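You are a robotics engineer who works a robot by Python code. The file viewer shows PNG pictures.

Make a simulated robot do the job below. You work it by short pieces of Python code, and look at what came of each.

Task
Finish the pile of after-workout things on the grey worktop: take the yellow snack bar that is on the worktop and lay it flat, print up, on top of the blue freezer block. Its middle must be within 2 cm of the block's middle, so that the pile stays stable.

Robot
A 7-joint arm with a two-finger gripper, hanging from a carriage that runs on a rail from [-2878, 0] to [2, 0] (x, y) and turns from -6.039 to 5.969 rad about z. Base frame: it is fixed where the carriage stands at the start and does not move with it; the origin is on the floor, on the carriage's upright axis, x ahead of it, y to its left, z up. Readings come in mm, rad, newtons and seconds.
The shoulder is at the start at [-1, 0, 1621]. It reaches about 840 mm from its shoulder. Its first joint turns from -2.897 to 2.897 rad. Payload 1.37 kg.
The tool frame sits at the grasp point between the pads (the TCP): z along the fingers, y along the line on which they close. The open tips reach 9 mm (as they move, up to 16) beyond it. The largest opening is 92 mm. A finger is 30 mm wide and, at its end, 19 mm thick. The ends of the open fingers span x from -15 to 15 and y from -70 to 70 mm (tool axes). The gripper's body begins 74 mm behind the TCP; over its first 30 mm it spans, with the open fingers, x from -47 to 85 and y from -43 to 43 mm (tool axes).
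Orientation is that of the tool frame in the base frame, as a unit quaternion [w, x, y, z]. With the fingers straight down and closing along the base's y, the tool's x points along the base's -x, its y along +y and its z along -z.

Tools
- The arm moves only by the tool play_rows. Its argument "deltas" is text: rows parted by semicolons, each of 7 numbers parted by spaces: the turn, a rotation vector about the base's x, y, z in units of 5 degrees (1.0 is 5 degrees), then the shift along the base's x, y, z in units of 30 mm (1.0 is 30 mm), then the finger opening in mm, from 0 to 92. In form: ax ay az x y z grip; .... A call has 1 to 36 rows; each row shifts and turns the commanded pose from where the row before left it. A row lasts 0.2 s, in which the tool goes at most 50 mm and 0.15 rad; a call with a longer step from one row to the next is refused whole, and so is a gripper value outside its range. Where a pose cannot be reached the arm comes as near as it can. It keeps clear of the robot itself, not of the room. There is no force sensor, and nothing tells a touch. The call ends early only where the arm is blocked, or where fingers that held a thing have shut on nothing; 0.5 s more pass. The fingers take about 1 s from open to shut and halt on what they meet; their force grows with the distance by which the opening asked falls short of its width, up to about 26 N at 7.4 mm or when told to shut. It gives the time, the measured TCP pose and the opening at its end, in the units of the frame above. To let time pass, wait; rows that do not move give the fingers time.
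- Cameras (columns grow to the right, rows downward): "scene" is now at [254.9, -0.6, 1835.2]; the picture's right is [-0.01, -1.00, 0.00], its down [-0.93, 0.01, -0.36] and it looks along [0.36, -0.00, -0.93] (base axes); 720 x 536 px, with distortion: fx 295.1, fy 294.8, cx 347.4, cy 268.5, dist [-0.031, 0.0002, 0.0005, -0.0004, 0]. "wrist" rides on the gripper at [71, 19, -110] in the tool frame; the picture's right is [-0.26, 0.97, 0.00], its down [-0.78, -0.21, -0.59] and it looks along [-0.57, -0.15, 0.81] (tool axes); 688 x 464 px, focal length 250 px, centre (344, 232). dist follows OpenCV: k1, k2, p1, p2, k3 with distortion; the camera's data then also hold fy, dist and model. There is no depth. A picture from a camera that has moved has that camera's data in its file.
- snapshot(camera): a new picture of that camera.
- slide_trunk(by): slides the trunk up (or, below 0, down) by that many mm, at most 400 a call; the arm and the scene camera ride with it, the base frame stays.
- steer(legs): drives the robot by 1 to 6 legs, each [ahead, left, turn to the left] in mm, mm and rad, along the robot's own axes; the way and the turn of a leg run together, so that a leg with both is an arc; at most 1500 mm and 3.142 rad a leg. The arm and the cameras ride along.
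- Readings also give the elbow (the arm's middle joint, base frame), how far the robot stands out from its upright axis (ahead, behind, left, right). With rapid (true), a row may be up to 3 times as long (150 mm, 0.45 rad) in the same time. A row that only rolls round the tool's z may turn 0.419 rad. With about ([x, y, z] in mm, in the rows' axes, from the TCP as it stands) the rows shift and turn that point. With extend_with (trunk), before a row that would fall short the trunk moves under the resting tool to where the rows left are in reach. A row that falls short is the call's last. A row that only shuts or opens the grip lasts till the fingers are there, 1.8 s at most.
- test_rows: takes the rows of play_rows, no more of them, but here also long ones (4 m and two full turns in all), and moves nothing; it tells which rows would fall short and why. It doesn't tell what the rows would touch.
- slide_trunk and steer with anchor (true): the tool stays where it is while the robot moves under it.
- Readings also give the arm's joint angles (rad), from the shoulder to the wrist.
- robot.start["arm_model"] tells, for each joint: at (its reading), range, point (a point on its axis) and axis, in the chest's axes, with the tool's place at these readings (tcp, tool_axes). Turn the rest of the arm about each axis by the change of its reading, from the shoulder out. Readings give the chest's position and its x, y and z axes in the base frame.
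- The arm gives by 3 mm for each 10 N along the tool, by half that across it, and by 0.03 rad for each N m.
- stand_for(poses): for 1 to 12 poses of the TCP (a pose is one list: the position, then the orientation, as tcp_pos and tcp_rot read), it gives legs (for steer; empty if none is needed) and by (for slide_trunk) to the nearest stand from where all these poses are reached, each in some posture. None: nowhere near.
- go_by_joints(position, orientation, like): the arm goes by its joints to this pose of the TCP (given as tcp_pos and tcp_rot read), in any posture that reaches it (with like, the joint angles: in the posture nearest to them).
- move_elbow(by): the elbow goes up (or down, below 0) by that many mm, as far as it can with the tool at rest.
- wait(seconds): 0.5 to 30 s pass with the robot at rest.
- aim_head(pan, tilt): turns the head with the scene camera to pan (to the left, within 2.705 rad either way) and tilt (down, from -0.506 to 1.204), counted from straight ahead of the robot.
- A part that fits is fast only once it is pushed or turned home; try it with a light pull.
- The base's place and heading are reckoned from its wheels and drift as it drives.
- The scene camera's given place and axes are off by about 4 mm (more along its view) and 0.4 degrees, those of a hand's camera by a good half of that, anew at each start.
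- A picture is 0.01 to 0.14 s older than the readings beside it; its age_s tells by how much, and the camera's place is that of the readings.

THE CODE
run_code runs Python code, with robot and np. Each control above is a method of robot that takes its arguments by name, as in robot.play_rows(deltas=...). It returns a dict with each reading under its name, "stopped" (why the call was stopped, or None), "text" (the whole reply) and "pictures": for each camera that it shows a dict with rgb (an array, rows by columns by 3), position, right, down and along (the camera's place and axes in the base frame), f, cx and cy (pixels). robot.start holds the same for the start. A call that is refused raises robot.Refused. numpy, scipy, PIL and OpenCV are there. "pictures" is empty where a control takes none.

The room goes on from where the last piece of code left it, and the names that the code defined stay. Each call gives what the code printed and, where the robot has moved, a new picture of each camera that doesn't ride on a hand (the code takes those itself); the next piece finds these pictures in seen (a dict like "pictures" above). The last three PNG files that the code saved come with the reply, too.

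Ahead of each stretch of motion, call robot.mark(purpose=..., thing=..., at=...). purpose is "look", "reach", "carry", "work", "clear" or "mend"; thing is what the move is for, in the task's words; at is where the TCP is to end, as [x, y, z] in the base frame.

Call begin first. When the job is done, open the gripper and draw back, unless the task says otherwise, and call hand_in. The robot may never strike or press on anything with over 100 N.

Request:
begin()

```text
The code runs in /workdir/runs/start0.
time: 0.0
tcp_pos: [163.7, -219.9, 1198.7]
tcp_rot: [0.0, 0.0, 1.0, -0.001]
opening: 91.9
joint angles: [0.702, -0.805, 1.182, 1.452, 0.0, -1.831, -0.702]
elbow: [-16.3, 15.8, 1380.7]
trunk travel left (down, up): [-660.0, 0.0]
robot x, y, heading: [0.4, -1.2, -0.0]
stands out: [272.0, 170.0, 154.0, 290.0]
chest position: [-1.5, 0.6, 1621.1]
chest axes: [[1.0, 0.0, 0.0], [0.0, 1.0, 0.0], [0.0, 0.0, 1.0]]
head pan, tilt: [-0.01, 1.201]
at 0 s; pictures: scene
```

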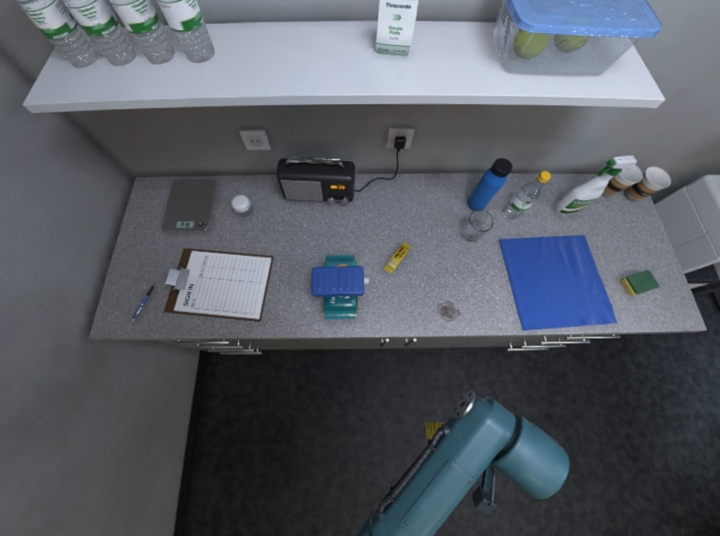

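```python
from PIL import Image
import cv2
s=robot.start
print({k:v for k,v in s.items() if k not in('pictures','text')})
p=s['pictures']['scene']
print({k:v for k,v in p.items() if k!='rgb'})
im=Image.fromarray(p['rgb'])
im.crop((290,220,440,340)).resize((1200,960),Image.BICUBIC).save('z.png')
w=robot.snapshot(camera='wrist')
q=w['pictures']['wrist']
print({k:v for k,v in q.items() if k!='rgb'})
Image.fromarray(q['rgb']).save('w.png')
im.resize((1440,1072),Image.BICUBIC).save('s.png')
```

```text
{'stopped': None, 'time': 0.0, 'tcp_pos': [163.7, -219.9, 1198.7], 'tcp_rot': [0.0, 0.0, 1.0, -0.001], 'opening': 91.9, 'joint angles': [0.702, -0.805, 1.182, 1.452, 0.0, -1.831, -0.702], 'elbow': [-16.3, 15.8, 1380.7], 'trunk travel left (down, up)': [-660.0, 0.0], 'robot x, y, heading': [0.4, -1.2, -0.0], 'stands out': [272.0, 170.0, 154.0, 290.0], 'chest position': [-1.5, 0.6, 1621.1], 'chest axes': [[1.0, 0.0, 0.0], [0.0, 1.0, 0.0], [0.0, 0.0, 1.0]], 'head pan, tilt': [-0.01, 1.201], 'arm_model': {'at': [0.70162, -0.80372, 1.18211, 1.45229, 0.0, -1.83085, -0.70162], 'range': [[-2.86234, 2.86234], [-1.15192, 2.16421], [-0.45379, 1.65806], [0.03491, 2.56563], [-2.86234, 2.86234], [-2.00713, 2.00713], [-3.00197, 3.00197]], 'point': [[0.0, 0.0, 98.3], [0.0, 0.0, 0.0], [-85.7, 72.4, -108.2], [-16.8, 14.2, -240.1], [58.8, -49.7, -250.0], [166.0, -219.4, -199.1], [166.0, -219.4, -269.1]], 'axis': [[0.0, 0.0, -1.0], [-0.6454, -0.7638, 0.0], [-0.6454, -0.7638, 0.0], [-0.6454, -0.7638, 0.0], [0.7382, -0.6237, 0.257], [-0.6454, -0.7638, 0.0001], [-0.0001, 0.0, -1.0]], 'slides': [False, False, False, False, False, False, False], 'tcp': [166.0, -219.4, -422.1], 'tool_axes': [[-1.0, 0.0, 0.0001], [0.0, 1.0, 0.0], [-0.0001, 0.0, -1.0]]}}
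{'position': array([ 2.5490e+02, -6.0000e-01,  1.8352e+03]), 'right': array([-0.0108, -0.9999,  0.    ]), 'down': array([-0.932 ,  0.0101, -0.3624]), 'along': array([ 0.3623, -0.0039, -0.932 ]), 'f': 295.1, 'cx': 347.4, 'cy': 268.5, 'fy': 294.8, 'dist': array([-0.031 ,  0.0002,  0.0005, -0.0004,  0.    ]), 'model': 'radial', 'age_s': 0.026}
{'position': array([  93.8, -199.8, 1310.4]), 'right': array([2.616e-01, 9.652e-01, 8.000e-04]), 'down': array([ 0.7799, -0.2119,  0.5889]), 'along': array([ 0.5686, -0.1535, -0.8082]), 'f': 249.8, 'cx': 344.0, 'cy': 232.0, 'age_s': 0.044}
at 0 s; pictures: z.png, w.png, s.png
```

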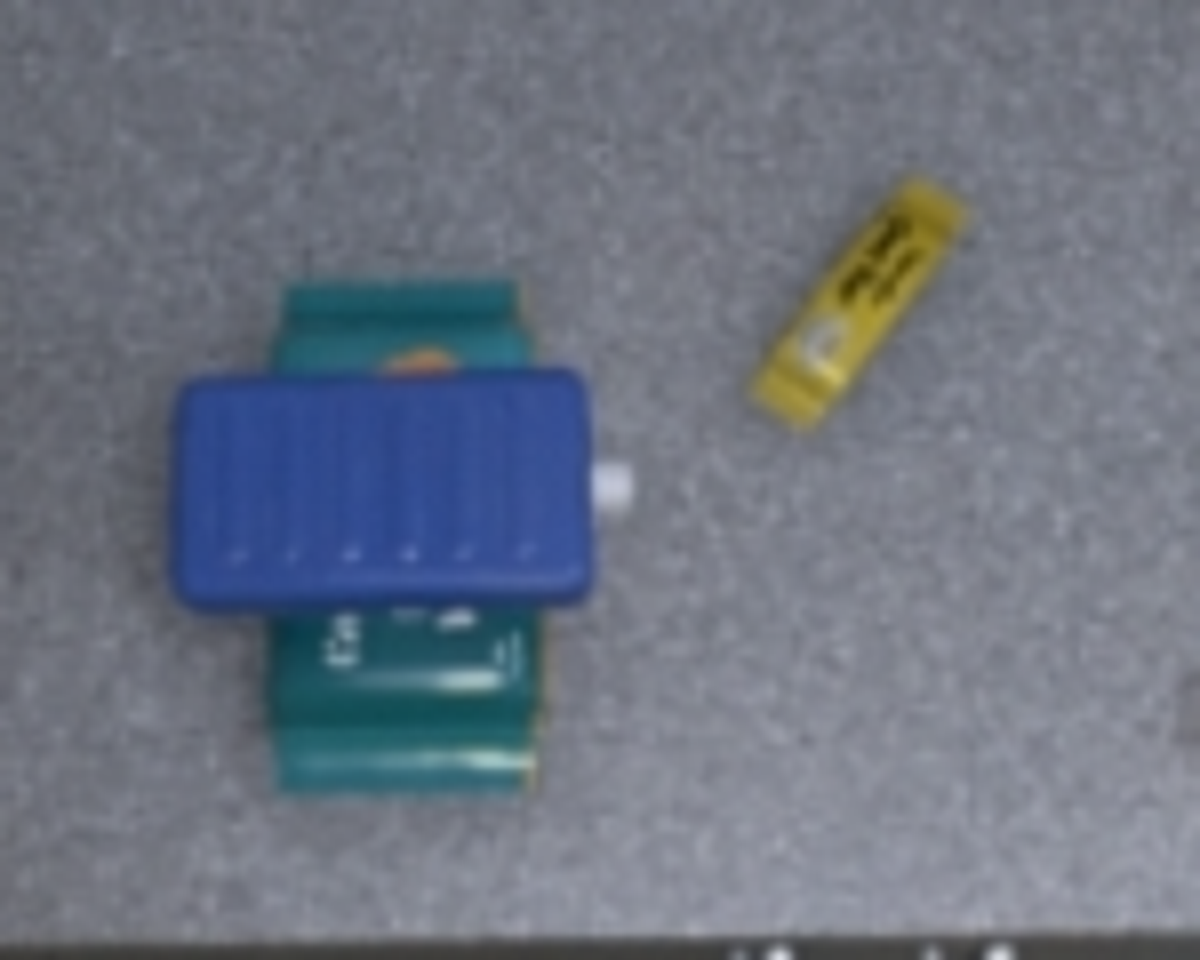

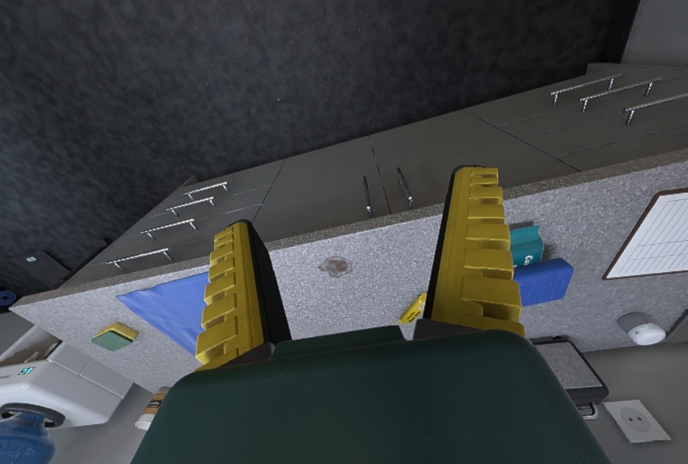

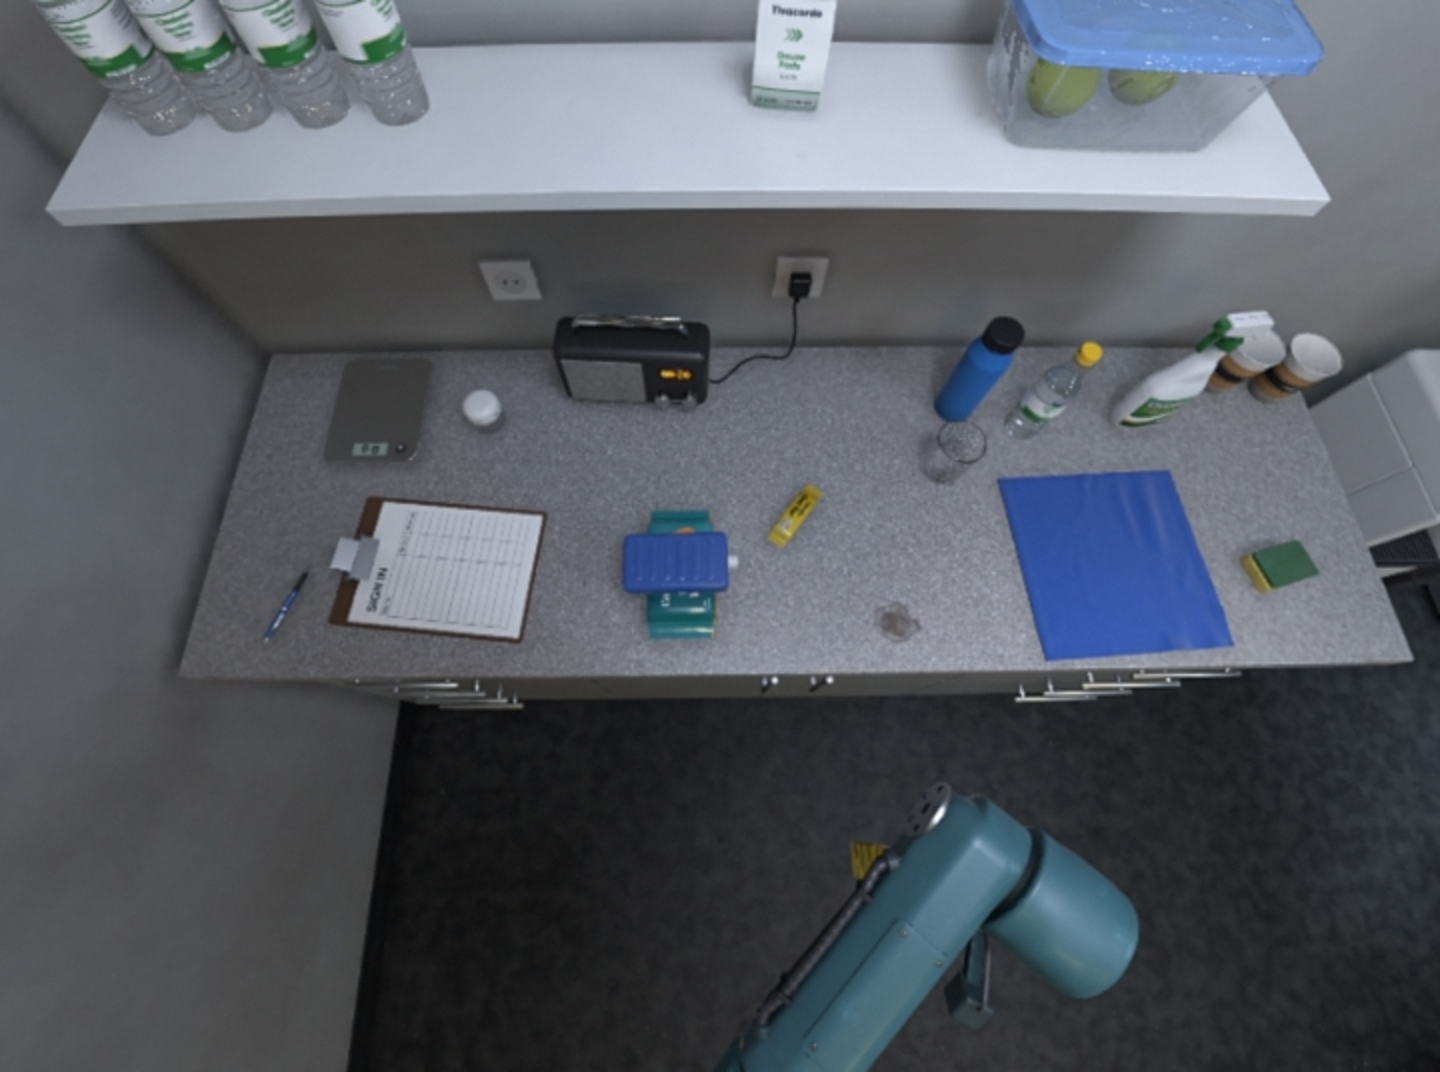

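```python
def ray(c,u,v):
    if 'dist' in c:
        K=np.array([[c['f'],0,c['cx']],[0,c.get('fy',c['f']),c['cy']],[0,0,1]])
        x,y=cv2.undistortPoints(np.array([[[u,v]]],float),K,np.array(c['dist'],float))[0,0]
    else:
        x,y=(u-c['cx'])/c['f'],(v-c['cy'])/c['f']
    d=x*np.array(c['right'])+y*np.array(c['down'])+np.array(c['along'])
    return np.array(c['position'],float),d/np.linalg.norm(d)
def onz(c,u,v,z):
    o,d=ray(c,u,v); return o+d*(z-o[2])/d[2]
def tri(*obs):
    A=np.zeros((3,3));b=np.zeros(3);R=[]
    for c,u,v in obs:
        o,d=ray(c,u,v);M=np.eye(3)-np.outer(d,d);A+=M;b+=M@o;R.append((o,M))
    P=np.linalg.solve(A,b)
    return P.round(1),[round(float(np.linalg.norm(M@(P-o))),1) for o,M in R]
def proj(c,P):
    d=np.array(P,float)-c['position'];x,y,z=d@c['right'],d@c['down'],d@c['along'];x/=z;y/=z
    if 'dist' in c:
        k1,k2,p1,p2,k3=c['dist'];r=x*x+y*y;k=1+k1*r+k2*r*r
        x,y=x*k+2*p1*x*y+p2*(r+2*x*x),y*k+p1*(r+2*y*y)+2*p2*x*y
    return np.array([c['cx']+c['f']*x,c['cy']+c.get('fy',c['f'])*y])
def crop(c,box,k,name):
    Image.fromarray(c['rgb']).crop(box).resize(((box[2]-box[0])*k,(box[3]-box[1])*k),Image.BICUBIC).save(name)
S0=p;W0=q
for n,a,b in [('stain',(448.5,310.5),(336,267)),('mat',(616.5,323),(116,297)),('clip1',(260.5,320),(660,191)),('clip2',(273,256.5),(603,278)),('corner',(706,330),(8,307))]:
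    print(n,tri((S0,*a),(W0,*b)))
crop(W0,(490,210,610,320),8,'a.png');crop(W0,(380,270,460,340),10,'b.png')
```

```text
stain (array([ 466.5, -322.8,  908.2]), [4.2, 4.2])
mat (array([ 418.3, -868.2,  910.1]), [2.4, 2.4])
clip1 (array([434.8, 273.9, 918.3]), [7.7, 7.7])
clip2 (array([654.5, 252.8, 915.6]), [6.4, 6.4])
corner (array([  389. , -1193.5,   895.9]), [0.5, 0.5])
at 0 s; pictures: a.png, b.png
```

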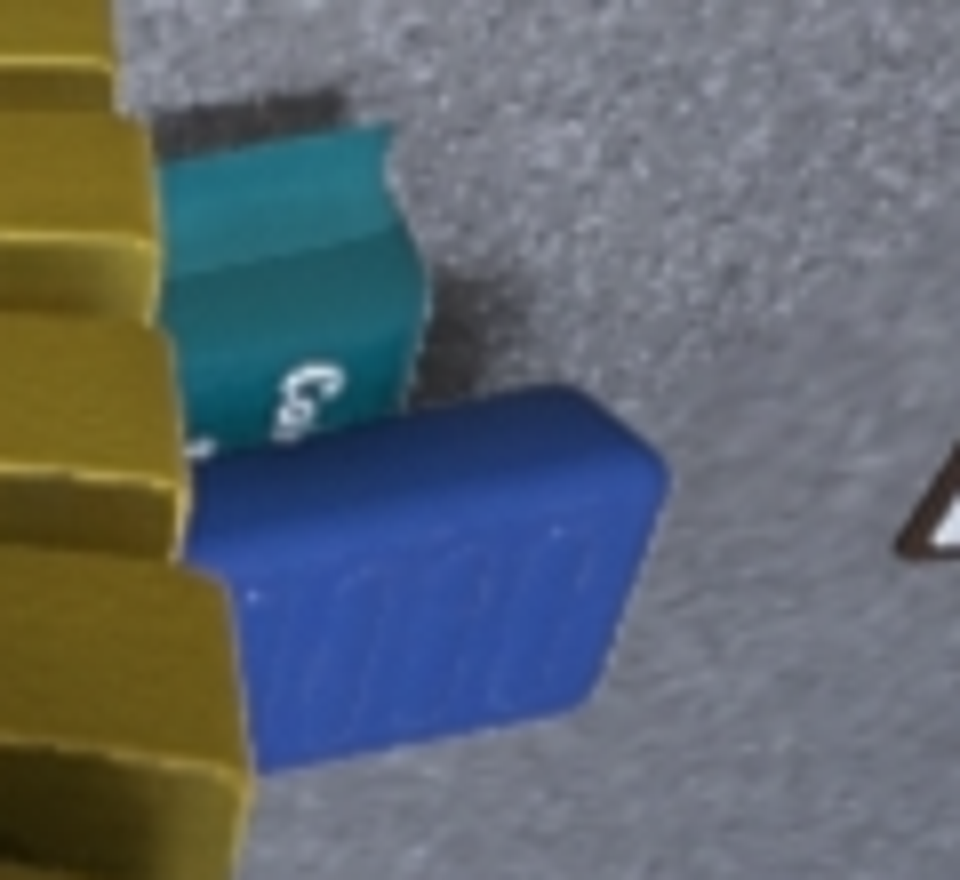

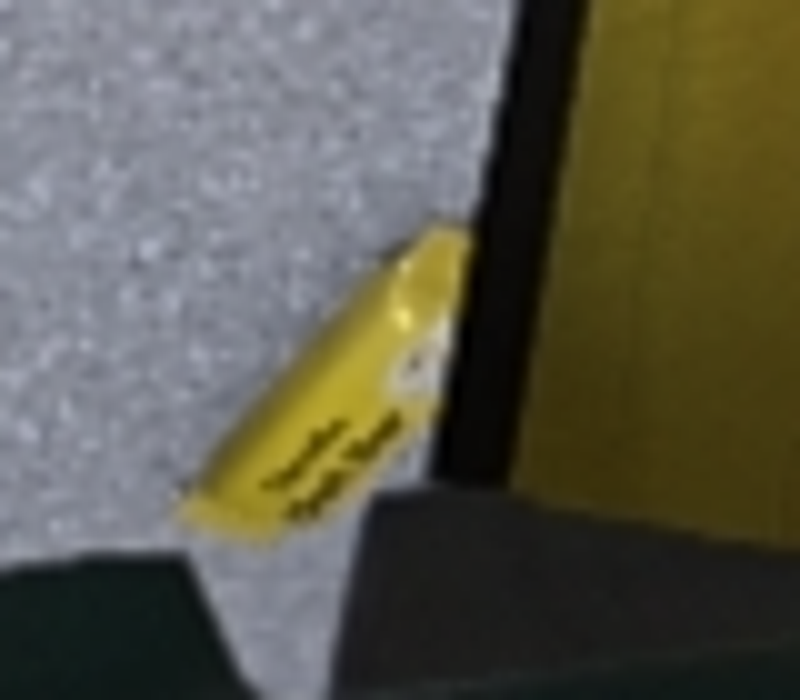

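```python
from scipy.spatial.transform import Rotation as Rot
zs=lambda x,y:(290+x/8-.5,220+y/8-.5)
za=lambda x,y:(490+x/8-.5,210+y/8-.5)
zb=lambda x,y:(380+x/10-.5,270+y/10-.5)
print('bar',tri((S0,*zs(972,208)),(W0,*zb(175,520))),tri((S0,*zs(808,435)),(W0,*zb(440,225))),tri((S0,*zs(822,343)),(W0,*zb(420,365))))
print('block',tri((S0,*zs(183,385)),(W0,*za(590,705))),tri((S0,*zs(237,557)),(W0,*za(556,531))),tri((S0,*zs(280,795)),(W0,*za(392,122))))
C=np.array([onz(S0,*zs(*c),916) for c in [(915,175),(972,208),(808,435),(750,395)]]);print(C,C.mean(0))
d=(C[0]+C[1]-C[2]-C[3])/2;print(np.linalg.norm(d),np.degrees(np.arctan2(d[1],d[0])),np.linalg.norm(C[0]-C[1]))
B=np.array([onz(S0,*zs(*c),980) for c in [(178,378),(588,368),(595,590),(172,600)]]);print(B,B.mean(0))
for n,uv in dict(back=(350,174),front=(350,337)).items(): print(n,onz(S0,*uv,908))
for z in (1300,1350,1400,1450): print(z,onz(S0,350,96,z),onz(S0,350,21,z))
def Q(yaw,tilt=0):
    # tool down, turned by yaw about z; tilt leans fingers forward (+x)
    r=Rot.from_euler('z',yaw,degrees=True)*Rot.from_euler('y',180-tilt,degrees=True)
    x,y,z,w=r.as_quat();return [w,x,y,z]
print(robot.stand_for(poses=[[650,-172,918]+Q(-33),[650,-172,1050]+Q(-33),[545,26,990]+Q(-88),[545,26,1100]+Q(-88)]))
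```

```text
bar (array([ 693.6, -220.4,  916. ]), [4.6, 4.6]) (array([ 588.6, -143. ,  919.5]), [4.0, 4.0]) (array([ 626.9, -151.7,  928.1]), [2.3, 2.3])
block (array([583.1, 106.4, 994.2]), [4.3, 4.3]) (array([513.7,  83.9, 995.2]), [4.2, 4.2]) (array([436. ,  70.6, 937.5]), [4.2, 4.2])
[[ 711.27885447 -201.62875078  916.        ]
 [ 695.18552201 -225.00976024  916.        ]
 [ 591.51784363 -147.37567255  916.        ]
 [ 609.59177826 -124.24904936  916.        ]] [ 651.89349959 -174.56580823  916.        ]
128.646657602391 -37.0476416119634 28.384272986347874
[[594.41250901 106.89020933 980.        ]
 [596.88020036 -52.99076078 980.        ]
 [506.75418831 -52.93243225 980.        ]
 [504.5487575  106.19861343 980.        ]] [550.6489138   26.79140743 980.        ]
back [1007.74979425  -18.83040225  908.        ]
front [387.50796934 -10.08278509 908.        ]
1300 [ 936.77072748  -14.72457545 1300.        ] [1259.34855563  -19.51174679 1300.        ]
1350 [ 873.06830526  -13.40501496 1350.        ] [1165.5099387  -17.7449543 1350.       ]
1400 [ 809.36588304  -12.08545448 1400.        ] [1071.67132177  -15.97816181 1400.        ]
1450 [ 745.66346081  -10.76589399 1450.        ] [ 977.83270484  -14.21136932 1450.        ]
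{'stopped': None, 'text': 'legs: None\nby: None', 'legs': None, 'by': None, 'pictures': {}}
at 0 s; pictures: scene
```

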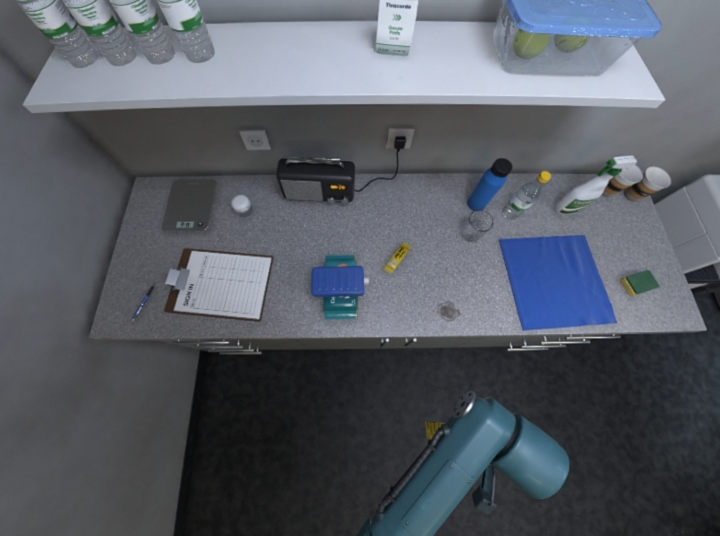

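```python
for t in (12,15,18,20,22,25,30):
    r=robot.stand_for(poses=[[650,-173,925]+Q(-37,t),[640,-166,1040]+Q(-37,t),[547,26,1010]+Q(-89,t),[547,26,1080]+Q(-89,t)])
    print(t,r['legs'],r['by'])
M=s['arm_model']
def fk(qj,chest=(-1.5,0.6,1621.1)):
    pts=[np.array(a,float) for a in M['point']]+[np.array(M['tcp'],float)];ax=[np.array(a,float)/np.linalg.norm(a) for a in M['axis']];R=np.array(M['tool_axes']).T
    for i in range(7):
        r=Rot.from_rotvec(ax[i]*(qj[i]-M['at'][i])).as_matrix()
        for j in range(i+1,8): pts[j]=pts[i]+r@(pts[j]-pts[i])
        for j in range(i+1,7): ax[j]=r@ax[j]
        R=r@R
    return np.array(pts)+chest,R
P=np.array(M['point']);print([np.linalg.norm(P[a]-P[b]) for a,b in((1,2),(2,3),(3,5))])
crop(S0,(410,380,590,536),6,'a.png')
for pt in [(71,19,-110),(85,43,-104),(85,-43,-104),(100,19,-125)]:
    Pw=np.array(s['tcp_pos'])+np.array(pt)*[-1,1,-1];print(pt,(proj(S0,Pw)+.5-[410,380])*6)
```

```text
12 None None
15 None None
18 None None
20 None None
22 None None
25 None None
30 [] -400.0
[np.float64(155.86369044777555), np.float64(159.78754644840126), np.float64(299.4424819560511)]
(71, 19, -110) [432.54372592 689.13985849]
(85, 43, -104) [336.62962671 749.15455216]
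(85, -43, -104) [671.52205459 735.78222462]
(100, 19, -125) [476.89035288 852.5102664 ]
at 0 s; pictures: scene, a.png
```

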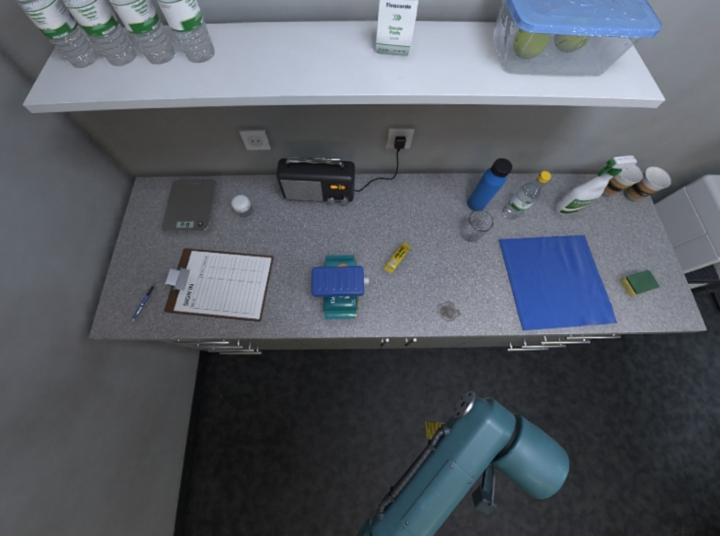

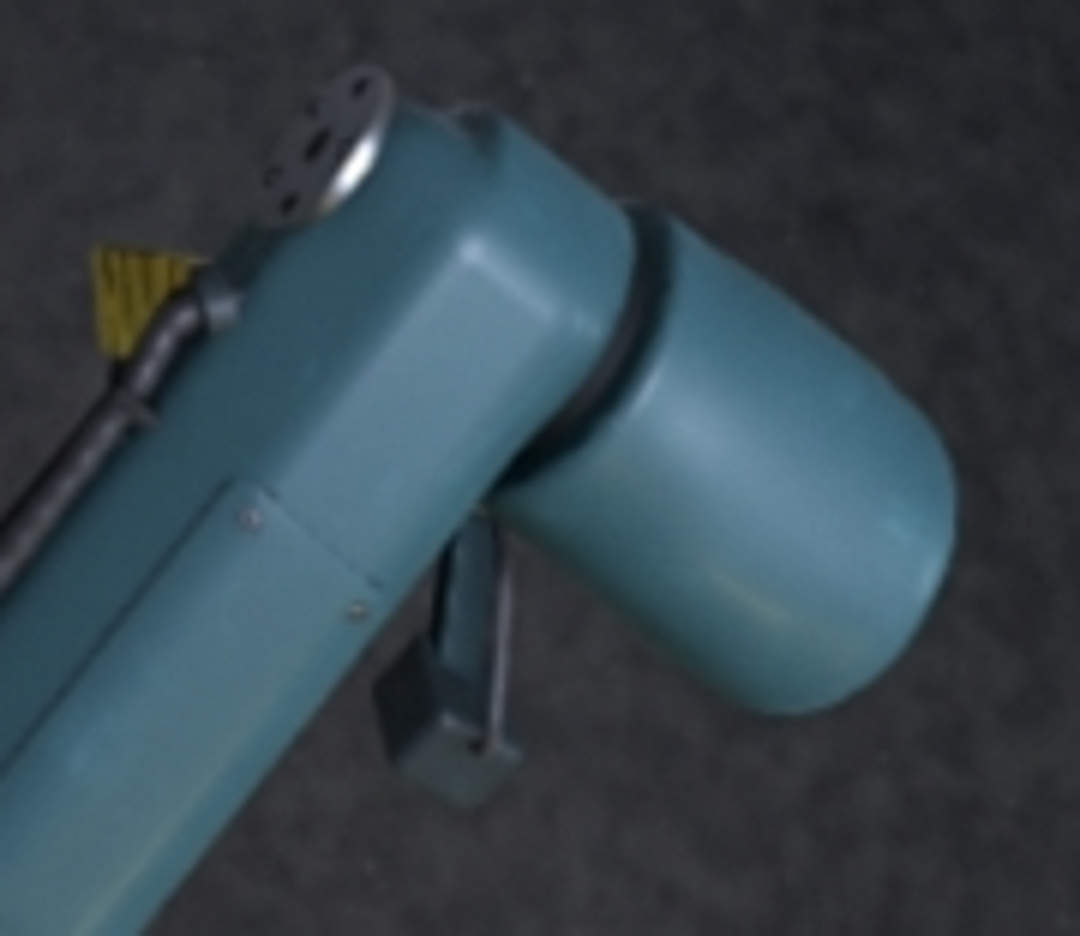

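```python
for t in (18,20,22,24,26,28,30):
    out=[]
    for ps in ([650,-173,925]+Q(-37,t),[630,-160,1040]+Q(-37,t),[547,26,1010]+Q(-89,t),[547,26,1080]+Q(-89,t)):
        r=robot.stand_for(poses=[ps]);out.append((r['legs'],r['by']))
    print(t,out)
def RQ(qw): return Rot.from_quat([qw[1],qw[2],qw[3],qw[0]])
def row(p0,r0,p1,r1,g):
    rv=(r1*r0.inv()).as_rotvec(degrees=True)/5;d=(np.array(p1)-np.array(p0))/30
    return ' '.join('%.4f'%a for a in (*rv,*d))+' %.1f'%g
# the same arm geometry as with the trunk 400 lower: test at z+400
for t in (20,22,25,28,30):
    W=[(s['tcp_pos'],RQ(s['tcp_rot'])),([560,-150,1480],RQ(Q(-37,t))),([650,-173,1380],RQ(Q(-37,t))),([650,-173,1325],RQ(Q(-37,t))),([630,-160,1440],RQ(Q(-37,t))),([547,26,1450],RQ(Q(-89,t))),([547,26,1410],RQ(Q(-89,t)))]
    print(t,robot.test_rows(deltas=';'.join(row(*W[i],*W[i+1],60) for i in range(len(W)-1)))['text'])
```

```text
18 [(None, None), ([], -400.0), ([], -400.0), ([], -300.0)]
20 [(None, None), ([], -300.0), ([], -400.0), ([], -300.0)]
22 [(None, None), ([], -300.0), ([], -400.0), ([], -300.0)]
24 [(None, None), ([], -300.0), ([], -400.0), ([], -300.0)]
26 [([], -500.0), ([], -400.0), ([], -400.0), ([], -300.0)]
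28 [([], -500.0), ([], -400.0), ([], -400.0), ([], -300.0)]
30 [([], -500.0), ([], -400.0), ([], -400.0), ([], -300.0)]
20 every row is in reach
22 every row is in reach
25 every row is in reach
28 every row is in reach
30 every row is in reach
at 0 s; pictures: scene
```

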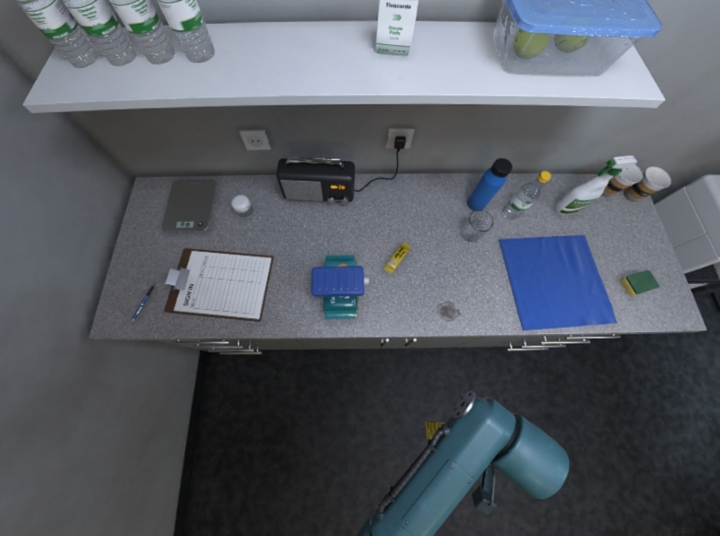

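```python
from scipy.interpolate import PchipInterpolator
T=24
def yt(qw):
    m=RQ(qw).as_matrix();yaw=np.degrees(np.arctan2(-m[0,1],m[1,1]))
    z=Rot.from_euler('z',-yaw,degrees=True).apply(m[:,2]);return yaw,np.degrees(np.arctan2(z[0],-z[2]))
def path(cur,wps,g0,g1=None,step=35,nmin=3):
    # wps: [x,y,z,yaw,tilt]
    g1=g0 if g1 is None else g1
    K=np.array([list(cur['tcp_pos'])+list(yt(cur['tcp_rot']))]+[list(a) for a in wps],float)
    D=np.diff(K,axis=0);L=np.maximum(np.linalg.norm(D[:,:3],axis=1),np.linalg.norm(D[:,3:],axis=1)*5.8)
    u=np.r_[0,np.cumsum(L)];f=PchipInterpolator(u,K);n=max(nmin,int(np.ceil(u[-1]*1.3/step)))
    t=np.linspace(0,1,n+1);t=0.4*t+0.6*(3*t*t-2*t**3)
    rows=[];pp,rr=np.array(cur['tcp_pos']),RQ(cur['tcp_rot'])
    for i in range(1,n+1):
        k=f(t[i]*u[-1]);r=RQ(Q(k[3],k[4]));rows.append(row(pp,rr,k[:3],r,g1));pp,rr=k[:3],r
    return ';'.join(rows)
d1=path(s,[[550,-175,1130,-30,22]],92,step=42)
print(d1)
print(robot.test_rows(deltas=d1+';0 0 0 0 0 13.333 92')['text'])
```

```text
0.0210 -0.1801 -0.2451 0.5263 0.0612 -0.0936 92.0;-0.0095 -0.2590 -0.3534 0.7584 0.0882 -0.1349 92.0;-0.0232 -0.3232 -0.4418 0.9483 0.1102 -0.1686 92.0;-0.0423 -0.3721 -0.5107 1.0960 0.1274 -0.1949 92.0;-0.0653 -0.4054 -0.5598 1.2015 0.1397 -0.2137 92.0;-0.0901 -0.4227 -0.5893 1.2648 0.1470 -0.2249 92.0;-0.1137 -0.4245 -0.5991 1.2859 0.1495 -0.2287 92.0;-0.1334 -0.4111 -0.5893 1.2648 0.1470 -0.2249 92.0;-0.1461 -0.3837 -0.5598 1.2015 0.1397 -0.2137 92.0;-0.1495 -0.3434 -0.5107 1.0960 0.1274 -0.1949 92.0;-0.1416 -0.2915 -0.4418 0.9483 0.1102 -0.1686 92.0;-0.1212 -0.2291 -0.3534 0.7584 0.0882 -0.1349 92.0;-0.0883 -0.1567 -0.2452 0.5263 0.0612 -0.0936 92.0
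every row is in reach
at 0 s; pictures: scene
```

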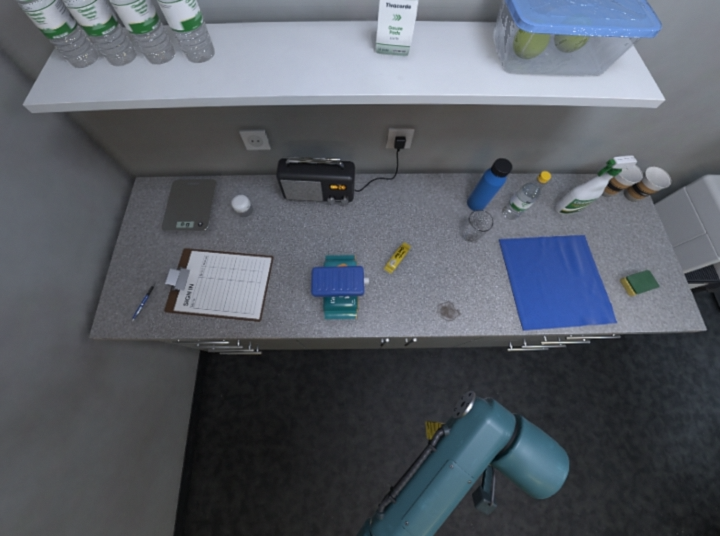

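```python
robot.mark(purpose='reach',thing='yellow snack bar',at=[550,-175,1130])
r=robot.play_rows(deltas=path(s,[[550,-175,1130,-30,22]],62,step=42));print(r['text'])
W1=robot.snapshot(camera='wrist')['pictures']['wrist']
if r['stopped'] is None:
    r=robot.slide_trunk(by=-400,anchor=True);print(r['text'])
W2=robot.snapshot(camera='wrist')['pictures']['wrist']
crop(W2,(0,0,688,464),2,'w.png')
```

```text
time: 3.1
tcp_pos: [550.5, -174.5, 1131.3]
tcp_rot: [0.183, 0.253, 0.949, -0.05]
opening: 62.5
joint angles: [0.148, 0.45, 0.463, 0.485, -0.159, -1.045, 0.428]
elbow: [210.3, -30.6, 1410.8]
joints allow a turn about the tool's z of: [2.443, -3.491]
trunk travel left (down, up): [-660.0, 0.0]
robot x, y, heading: [0.4, -1.2, -0.0]
stands out: [593.0, 94.0, 110.0, 226.0]
chest position: [-1.6, 0.6, 1621.1]
chest axes: [[1.0, 0.0, -0.0001], [0.0, 1.0, 0.0], [0.0001, 0.0, 1.0]]
head pan, tilt: [-0.01, 1.201]
time: 7.4
tcp_pos: [551.6, -174.4, 1132.1]
tcp_rot: [0.184, 0.253, 0.949, -0.05]
opening: 62.5
joint angles: [0.15, 0.372, 0.565, 0.681, -0.143, -1.262, 0.389]
elbow: [194.6, -30.4, 1353.7]
out of reach, approached as far as the arm can: row 1
trunk travel left (down, up): [-600.0, 60.0]
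robot x, y, heading: [0.4, -1.2, -0.0]
stands out: [593.0, 94.0, 110.0, 227.0]
chest position: [-2.1, 0.8, 1560.8]
chest axes: [[1.0, 0.0, 0.0], [0.0, 1.0, 0.0], [0.0, 0.0, 1.0]]
head pan, tilt: [-0.01, 1.201]
at 7 s; pictures: scene, w.png
```

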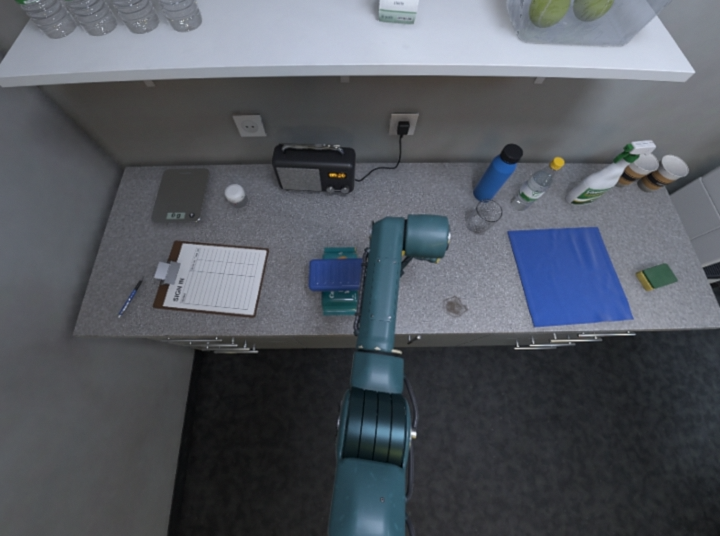

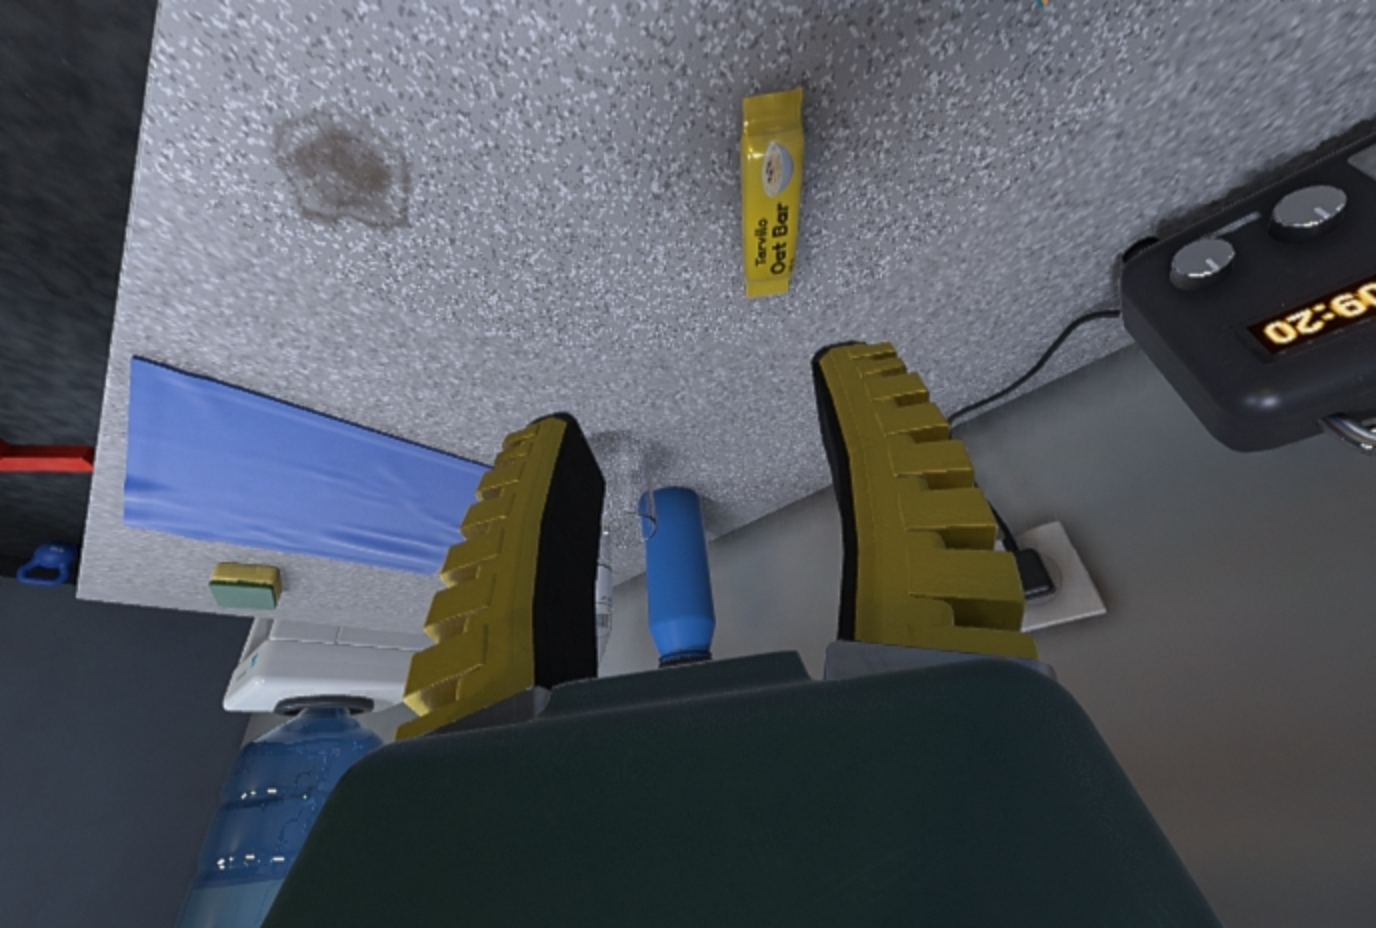

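```python
S1=seen['scene']
crop(W2,(340,30,440,160),8,'a.png')
for dz in (20,60,150,250,340):
    print(dz,robot.test_rows(deltas='0 0 0 0 0 %.3f 62'%(dz/30))['text'])
print(robot.test_rows(deltas=path(r,[[620,-160,1030,-37,T],[650,-173,960,-37,T],[650,-173,928,-37,T]],62))['text'])
print({k:v for k,v in W2.items() if k!='rgb'})
```

```text
20 every row is in reach
60 every row is in reach
150 every row is in reach
250 every row is in reach
340 every row is in reach
would fall short: row 4, 5, 6, 7, 8, 9 (row 4: the arm is stretched; short by 21.0 mm and 0.017 rad; the last pose is in reach with the trunk moved by -300.0 mm; with extend_with the robot looks for a place from which the rows are in reach)
{'position': array([ 468.8, -104.4, 1207.8]), 'right': array([0.6898, 0.7176, 0.0958]), 'down': array([ 0.3326, -0.4318,  0.8384]), 'along': array([ 0.643 , -0.5465, -0.5366]), 'f': 249.8, 'cx': 344.0, 'cy': 232.0, 'age_s': 0.028}
at 7 s; pictures: scene, a.png
```

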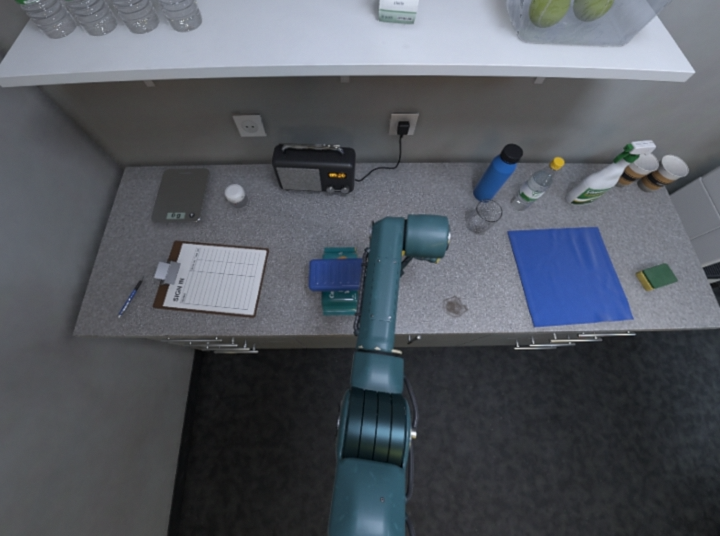

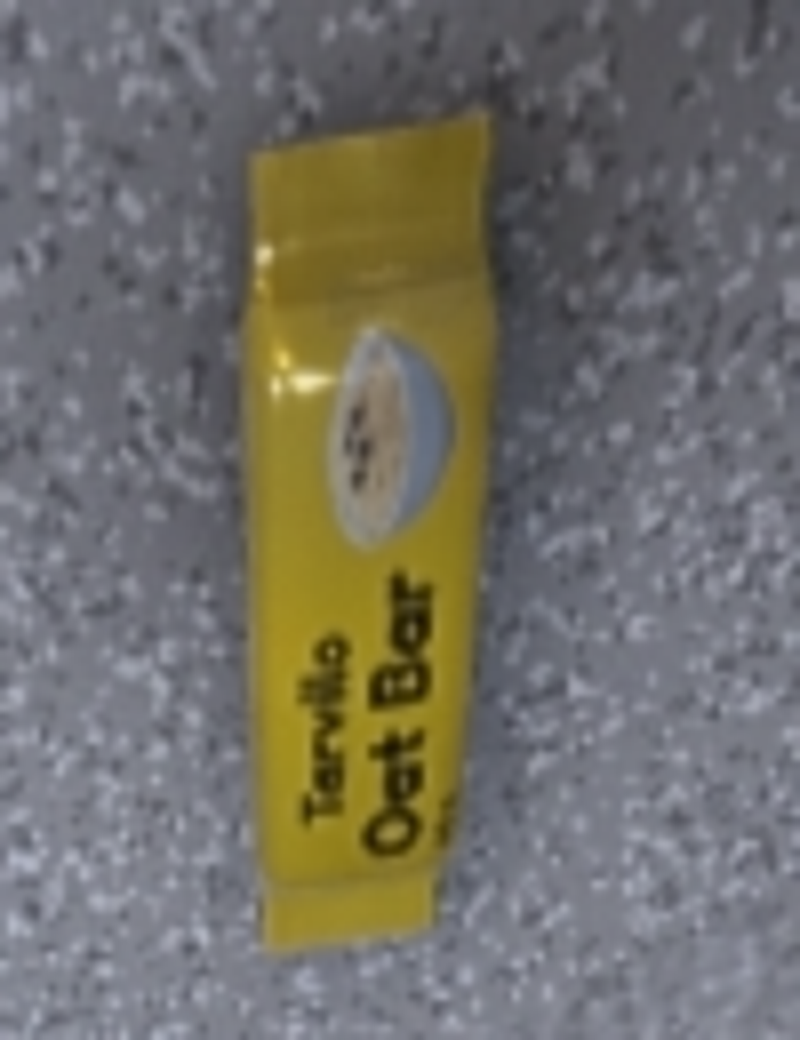

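```python
zc=lambda x,y:(340+x/8-.5,30+y/8-.5)
print(tri((W0,*zb(175,520)),(W2,*zc(265,952))),tri((W0,*zb(440,225)),(W2,*zc(250,153))),tri((W0,*zb(413,365)),(W2,*zc(357,450))))
for z in (910,915,920):
    C=np.array([onz(W2,*zc(*c),z) for c in [(435,935),(265,952),(250,153),(492,112)]]);d=(C[0]+C[1]-C[2]-C[3])/2
    print(z,C.mean(0),np.linalg.norm(d),np.degrees(np.arctan2(d[1],d[0])),np.linalg.norm(C[2]-C[3]))
def ortho(c,x0,x1,y0,y1,z,res=1.):
    X,Y=np.meshgrid(np.arange(x1,x0,-res),np.arange(y1,y0,-res),indexing='ij')
    uv=proj(c,np.stack([X,Y,np.full_like(X,z)],-1))
    return cv2.remap(c['rgb'],uv[0].astype('f4'),uv[1].astype('f4'),cv2.INTER_CUBIC)
def sweep(a,b,box,zs_,m=12,sg=1.5):
    for z in zs_:
        A,Bb=[cv2.cvtColor(ortho(c,*box,z),cv2.COLOR_RGB2GRAY).astype('f4') for c in (a,b)]
        A,Bb=[cv2.GaussianBlur(i,(0,0),sg)-cv2.GaussianBlur(i,(0,0),8) for i in (A,Bb)]
        cc=cv2.matchTemplate(A,Bb[m:-m,m:-m],cv2.TM_CCOEFF_NORMED);_,mx,_,l=cv2.minMaxLoc(cc)
        print(z,round(mx,2),'a-b dx,dy',m-l[1],m-l[0])
sweep(W0,W2,(420,530,-380,-220),range(895,921,5))
robot.mark(purpose='reach',thing='yellow snack bar',at=[551,-174,1132])
r=robot.slide_trunk(by=-340,anchor=True);print(r['text'])
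```

```text
(array([ 685.3, -217. ,  920.7]), [1.4, 1.4]) (array([ 587.4, -141.2,  919.3]), [1.9, 1.9]) (array([ 621.1, -152.4,  931.3]), [0.8, 0.8])
910 [ 653.3790926  -171.21270297  910.        ] 130.04108193244923 -37.426804123948486 31.625468229188428
915 [ 650.28004807 -170.09093159  915.        ] 127.85771924050077 -37.42680412394848 31.094483201834677
920 [ 647.18100353 -168.96916022  920.        ] 125.67435654855231 -37.426804123948514 30.563498174480973
895 0.61 a-b dx,dy 12 9
900 0.66 a-b dx,dy 8 7
905 0.69 a-b dx,dy 3 5
910 0.71 a-b dx,dy -2 3
915 0.73 a-b dx,dy -6 1
920 0.74 a-b dx,dy -11 -1
time: 12.6
tcp_pos: [550.3, -175.6, 1134.1]
tcp_rot: [0.184, 0.253, 0.949, -0.05]
opening: 62.5
joint angles: [0.15, 0.398, 0.689, 0.862, -0.136, -1.59, 0.342]
elbow: [212.4, -33.4, 1252.7]
out of reach, approached as far as the arm can: row 1
trunk travel left (down, up): [-481.0, 179.0]
robot x, y, heading: [0.4, -1.2, -0.0]
stands out: [593.0, 94.0, 110.0, 227.0]
chest position: [-1.2, 0.4, 1441.8]
chest axes: [[1.0, 0.0, 0.0], [0.0, 1.0, 0.0], [0.0, 0.0, 1.0]]
head pan, tilt: [-0.01, 1.201]
at 13 s; pictures: scene
```

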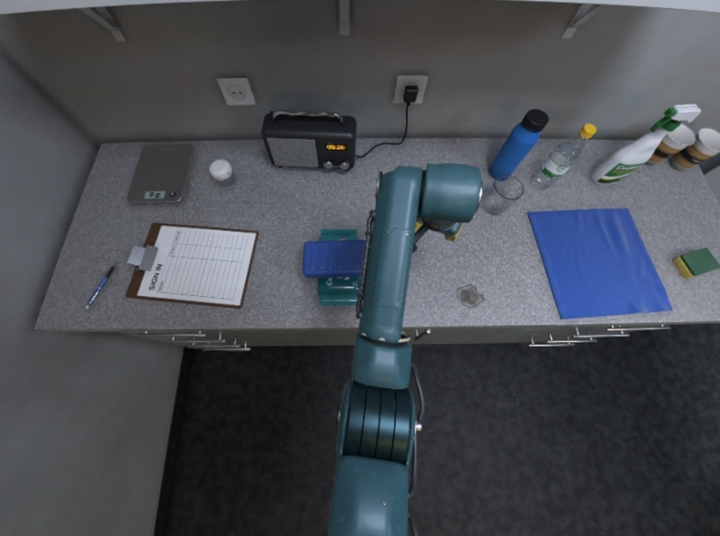

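```python
S2=seen['scene']
W3=robot.snapshot(camera='wrist')['pictures']['wrist']
print('shelf',tri((S0,23,104),(S1,-8,76)),tri((S0,665,99),(S1,695,72)))
d=path(r,[[625,-154,1190,-37.4,T]],62,step=35)
t1=robot.test_rows(deltas=d+';0 0 0 0.8 -0.55 -2.3 62')['text'];print(t1)
if t1.startswith('every'):
    robot.mark(purpose='reach',thing='yellow snack bar',at=[625,-154,990])
    r=robot.play_rows(deltas=d);print(r['text'])
    W4=robot.snapshot(camera='wrist')['pictures']['wrist']
    if r['stopped'] is None:
        r=robot.slide_trunk(by=-200);print(r['text'])
        W5=robot.snapshot(camera='wrist')['pictures']['wrist']
        crop(W4,(0,0,688,464),2,'a.png');crop(W5,(0,0,688,464),2,'w.png')
```

```text
shelf (array([ 770. ,  639.1, 1434.8]), [0.3, 0.3]) (array([ 781.5, -660.3, 1425.8]), [0.6, 0.6])
every row is in reach
time: 13.9
tcp_pos: [624.2, -153.0, 1190.6]
tcp_rot: [0.196, 0.314, 0.927, -0.065]
opening: 62.5
joint angles: [0.072, 0.833, 0.478, 0.552, -0.222, -1.508, 0.555]
elbow: [272.5, -21.6, 1329.8]
joints allow a turn about the tool's z of: [2.443, -3.491]
trunk travel left (down, up): [-481.0, 179.0]
robot x, y, heading: [0.4, -1.2, -0.0]
stands out: [671.0, 94.0, 110.0, 203.0]
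chest position: [-1.3, 0.4, 1441.8]
chest axes: [[1.0, 0.0, -0.0001], [0.0, 1.0, 0.0], [0.0001, 0.0, 1.0]]
head pan, tilt: [-0.01, 1.201]
time: 16.9
tcp_pos: [626.0, -153.2, 989.6]
tcp_rot: [0.197, 0.313, 0.927, -0.064]
opening: 62.5
joint angles: [0.072, 0.834, 0.461, 0.567, -0.222, -1.506, 0.553]
elbow: [272.6, -16.4, 1132.6]
trunk travel left (down, up): [-281.0, 379.0]
robot x, y, heading: [0.4, -1.2, -0.0]
stands out: [671.0, 94.0, 110.0, 203.0]
chest position: [0.2, 0.8, 1243.6]
chest axes: [[1.0, 0.0, 0.0], [0.0, 1.0, 0.0], [0.0, 0.0, 1.0]]
head pan, tilt: [-0.01, 1.201]
at 17 s; pictures: scene, a.png, w.png
```

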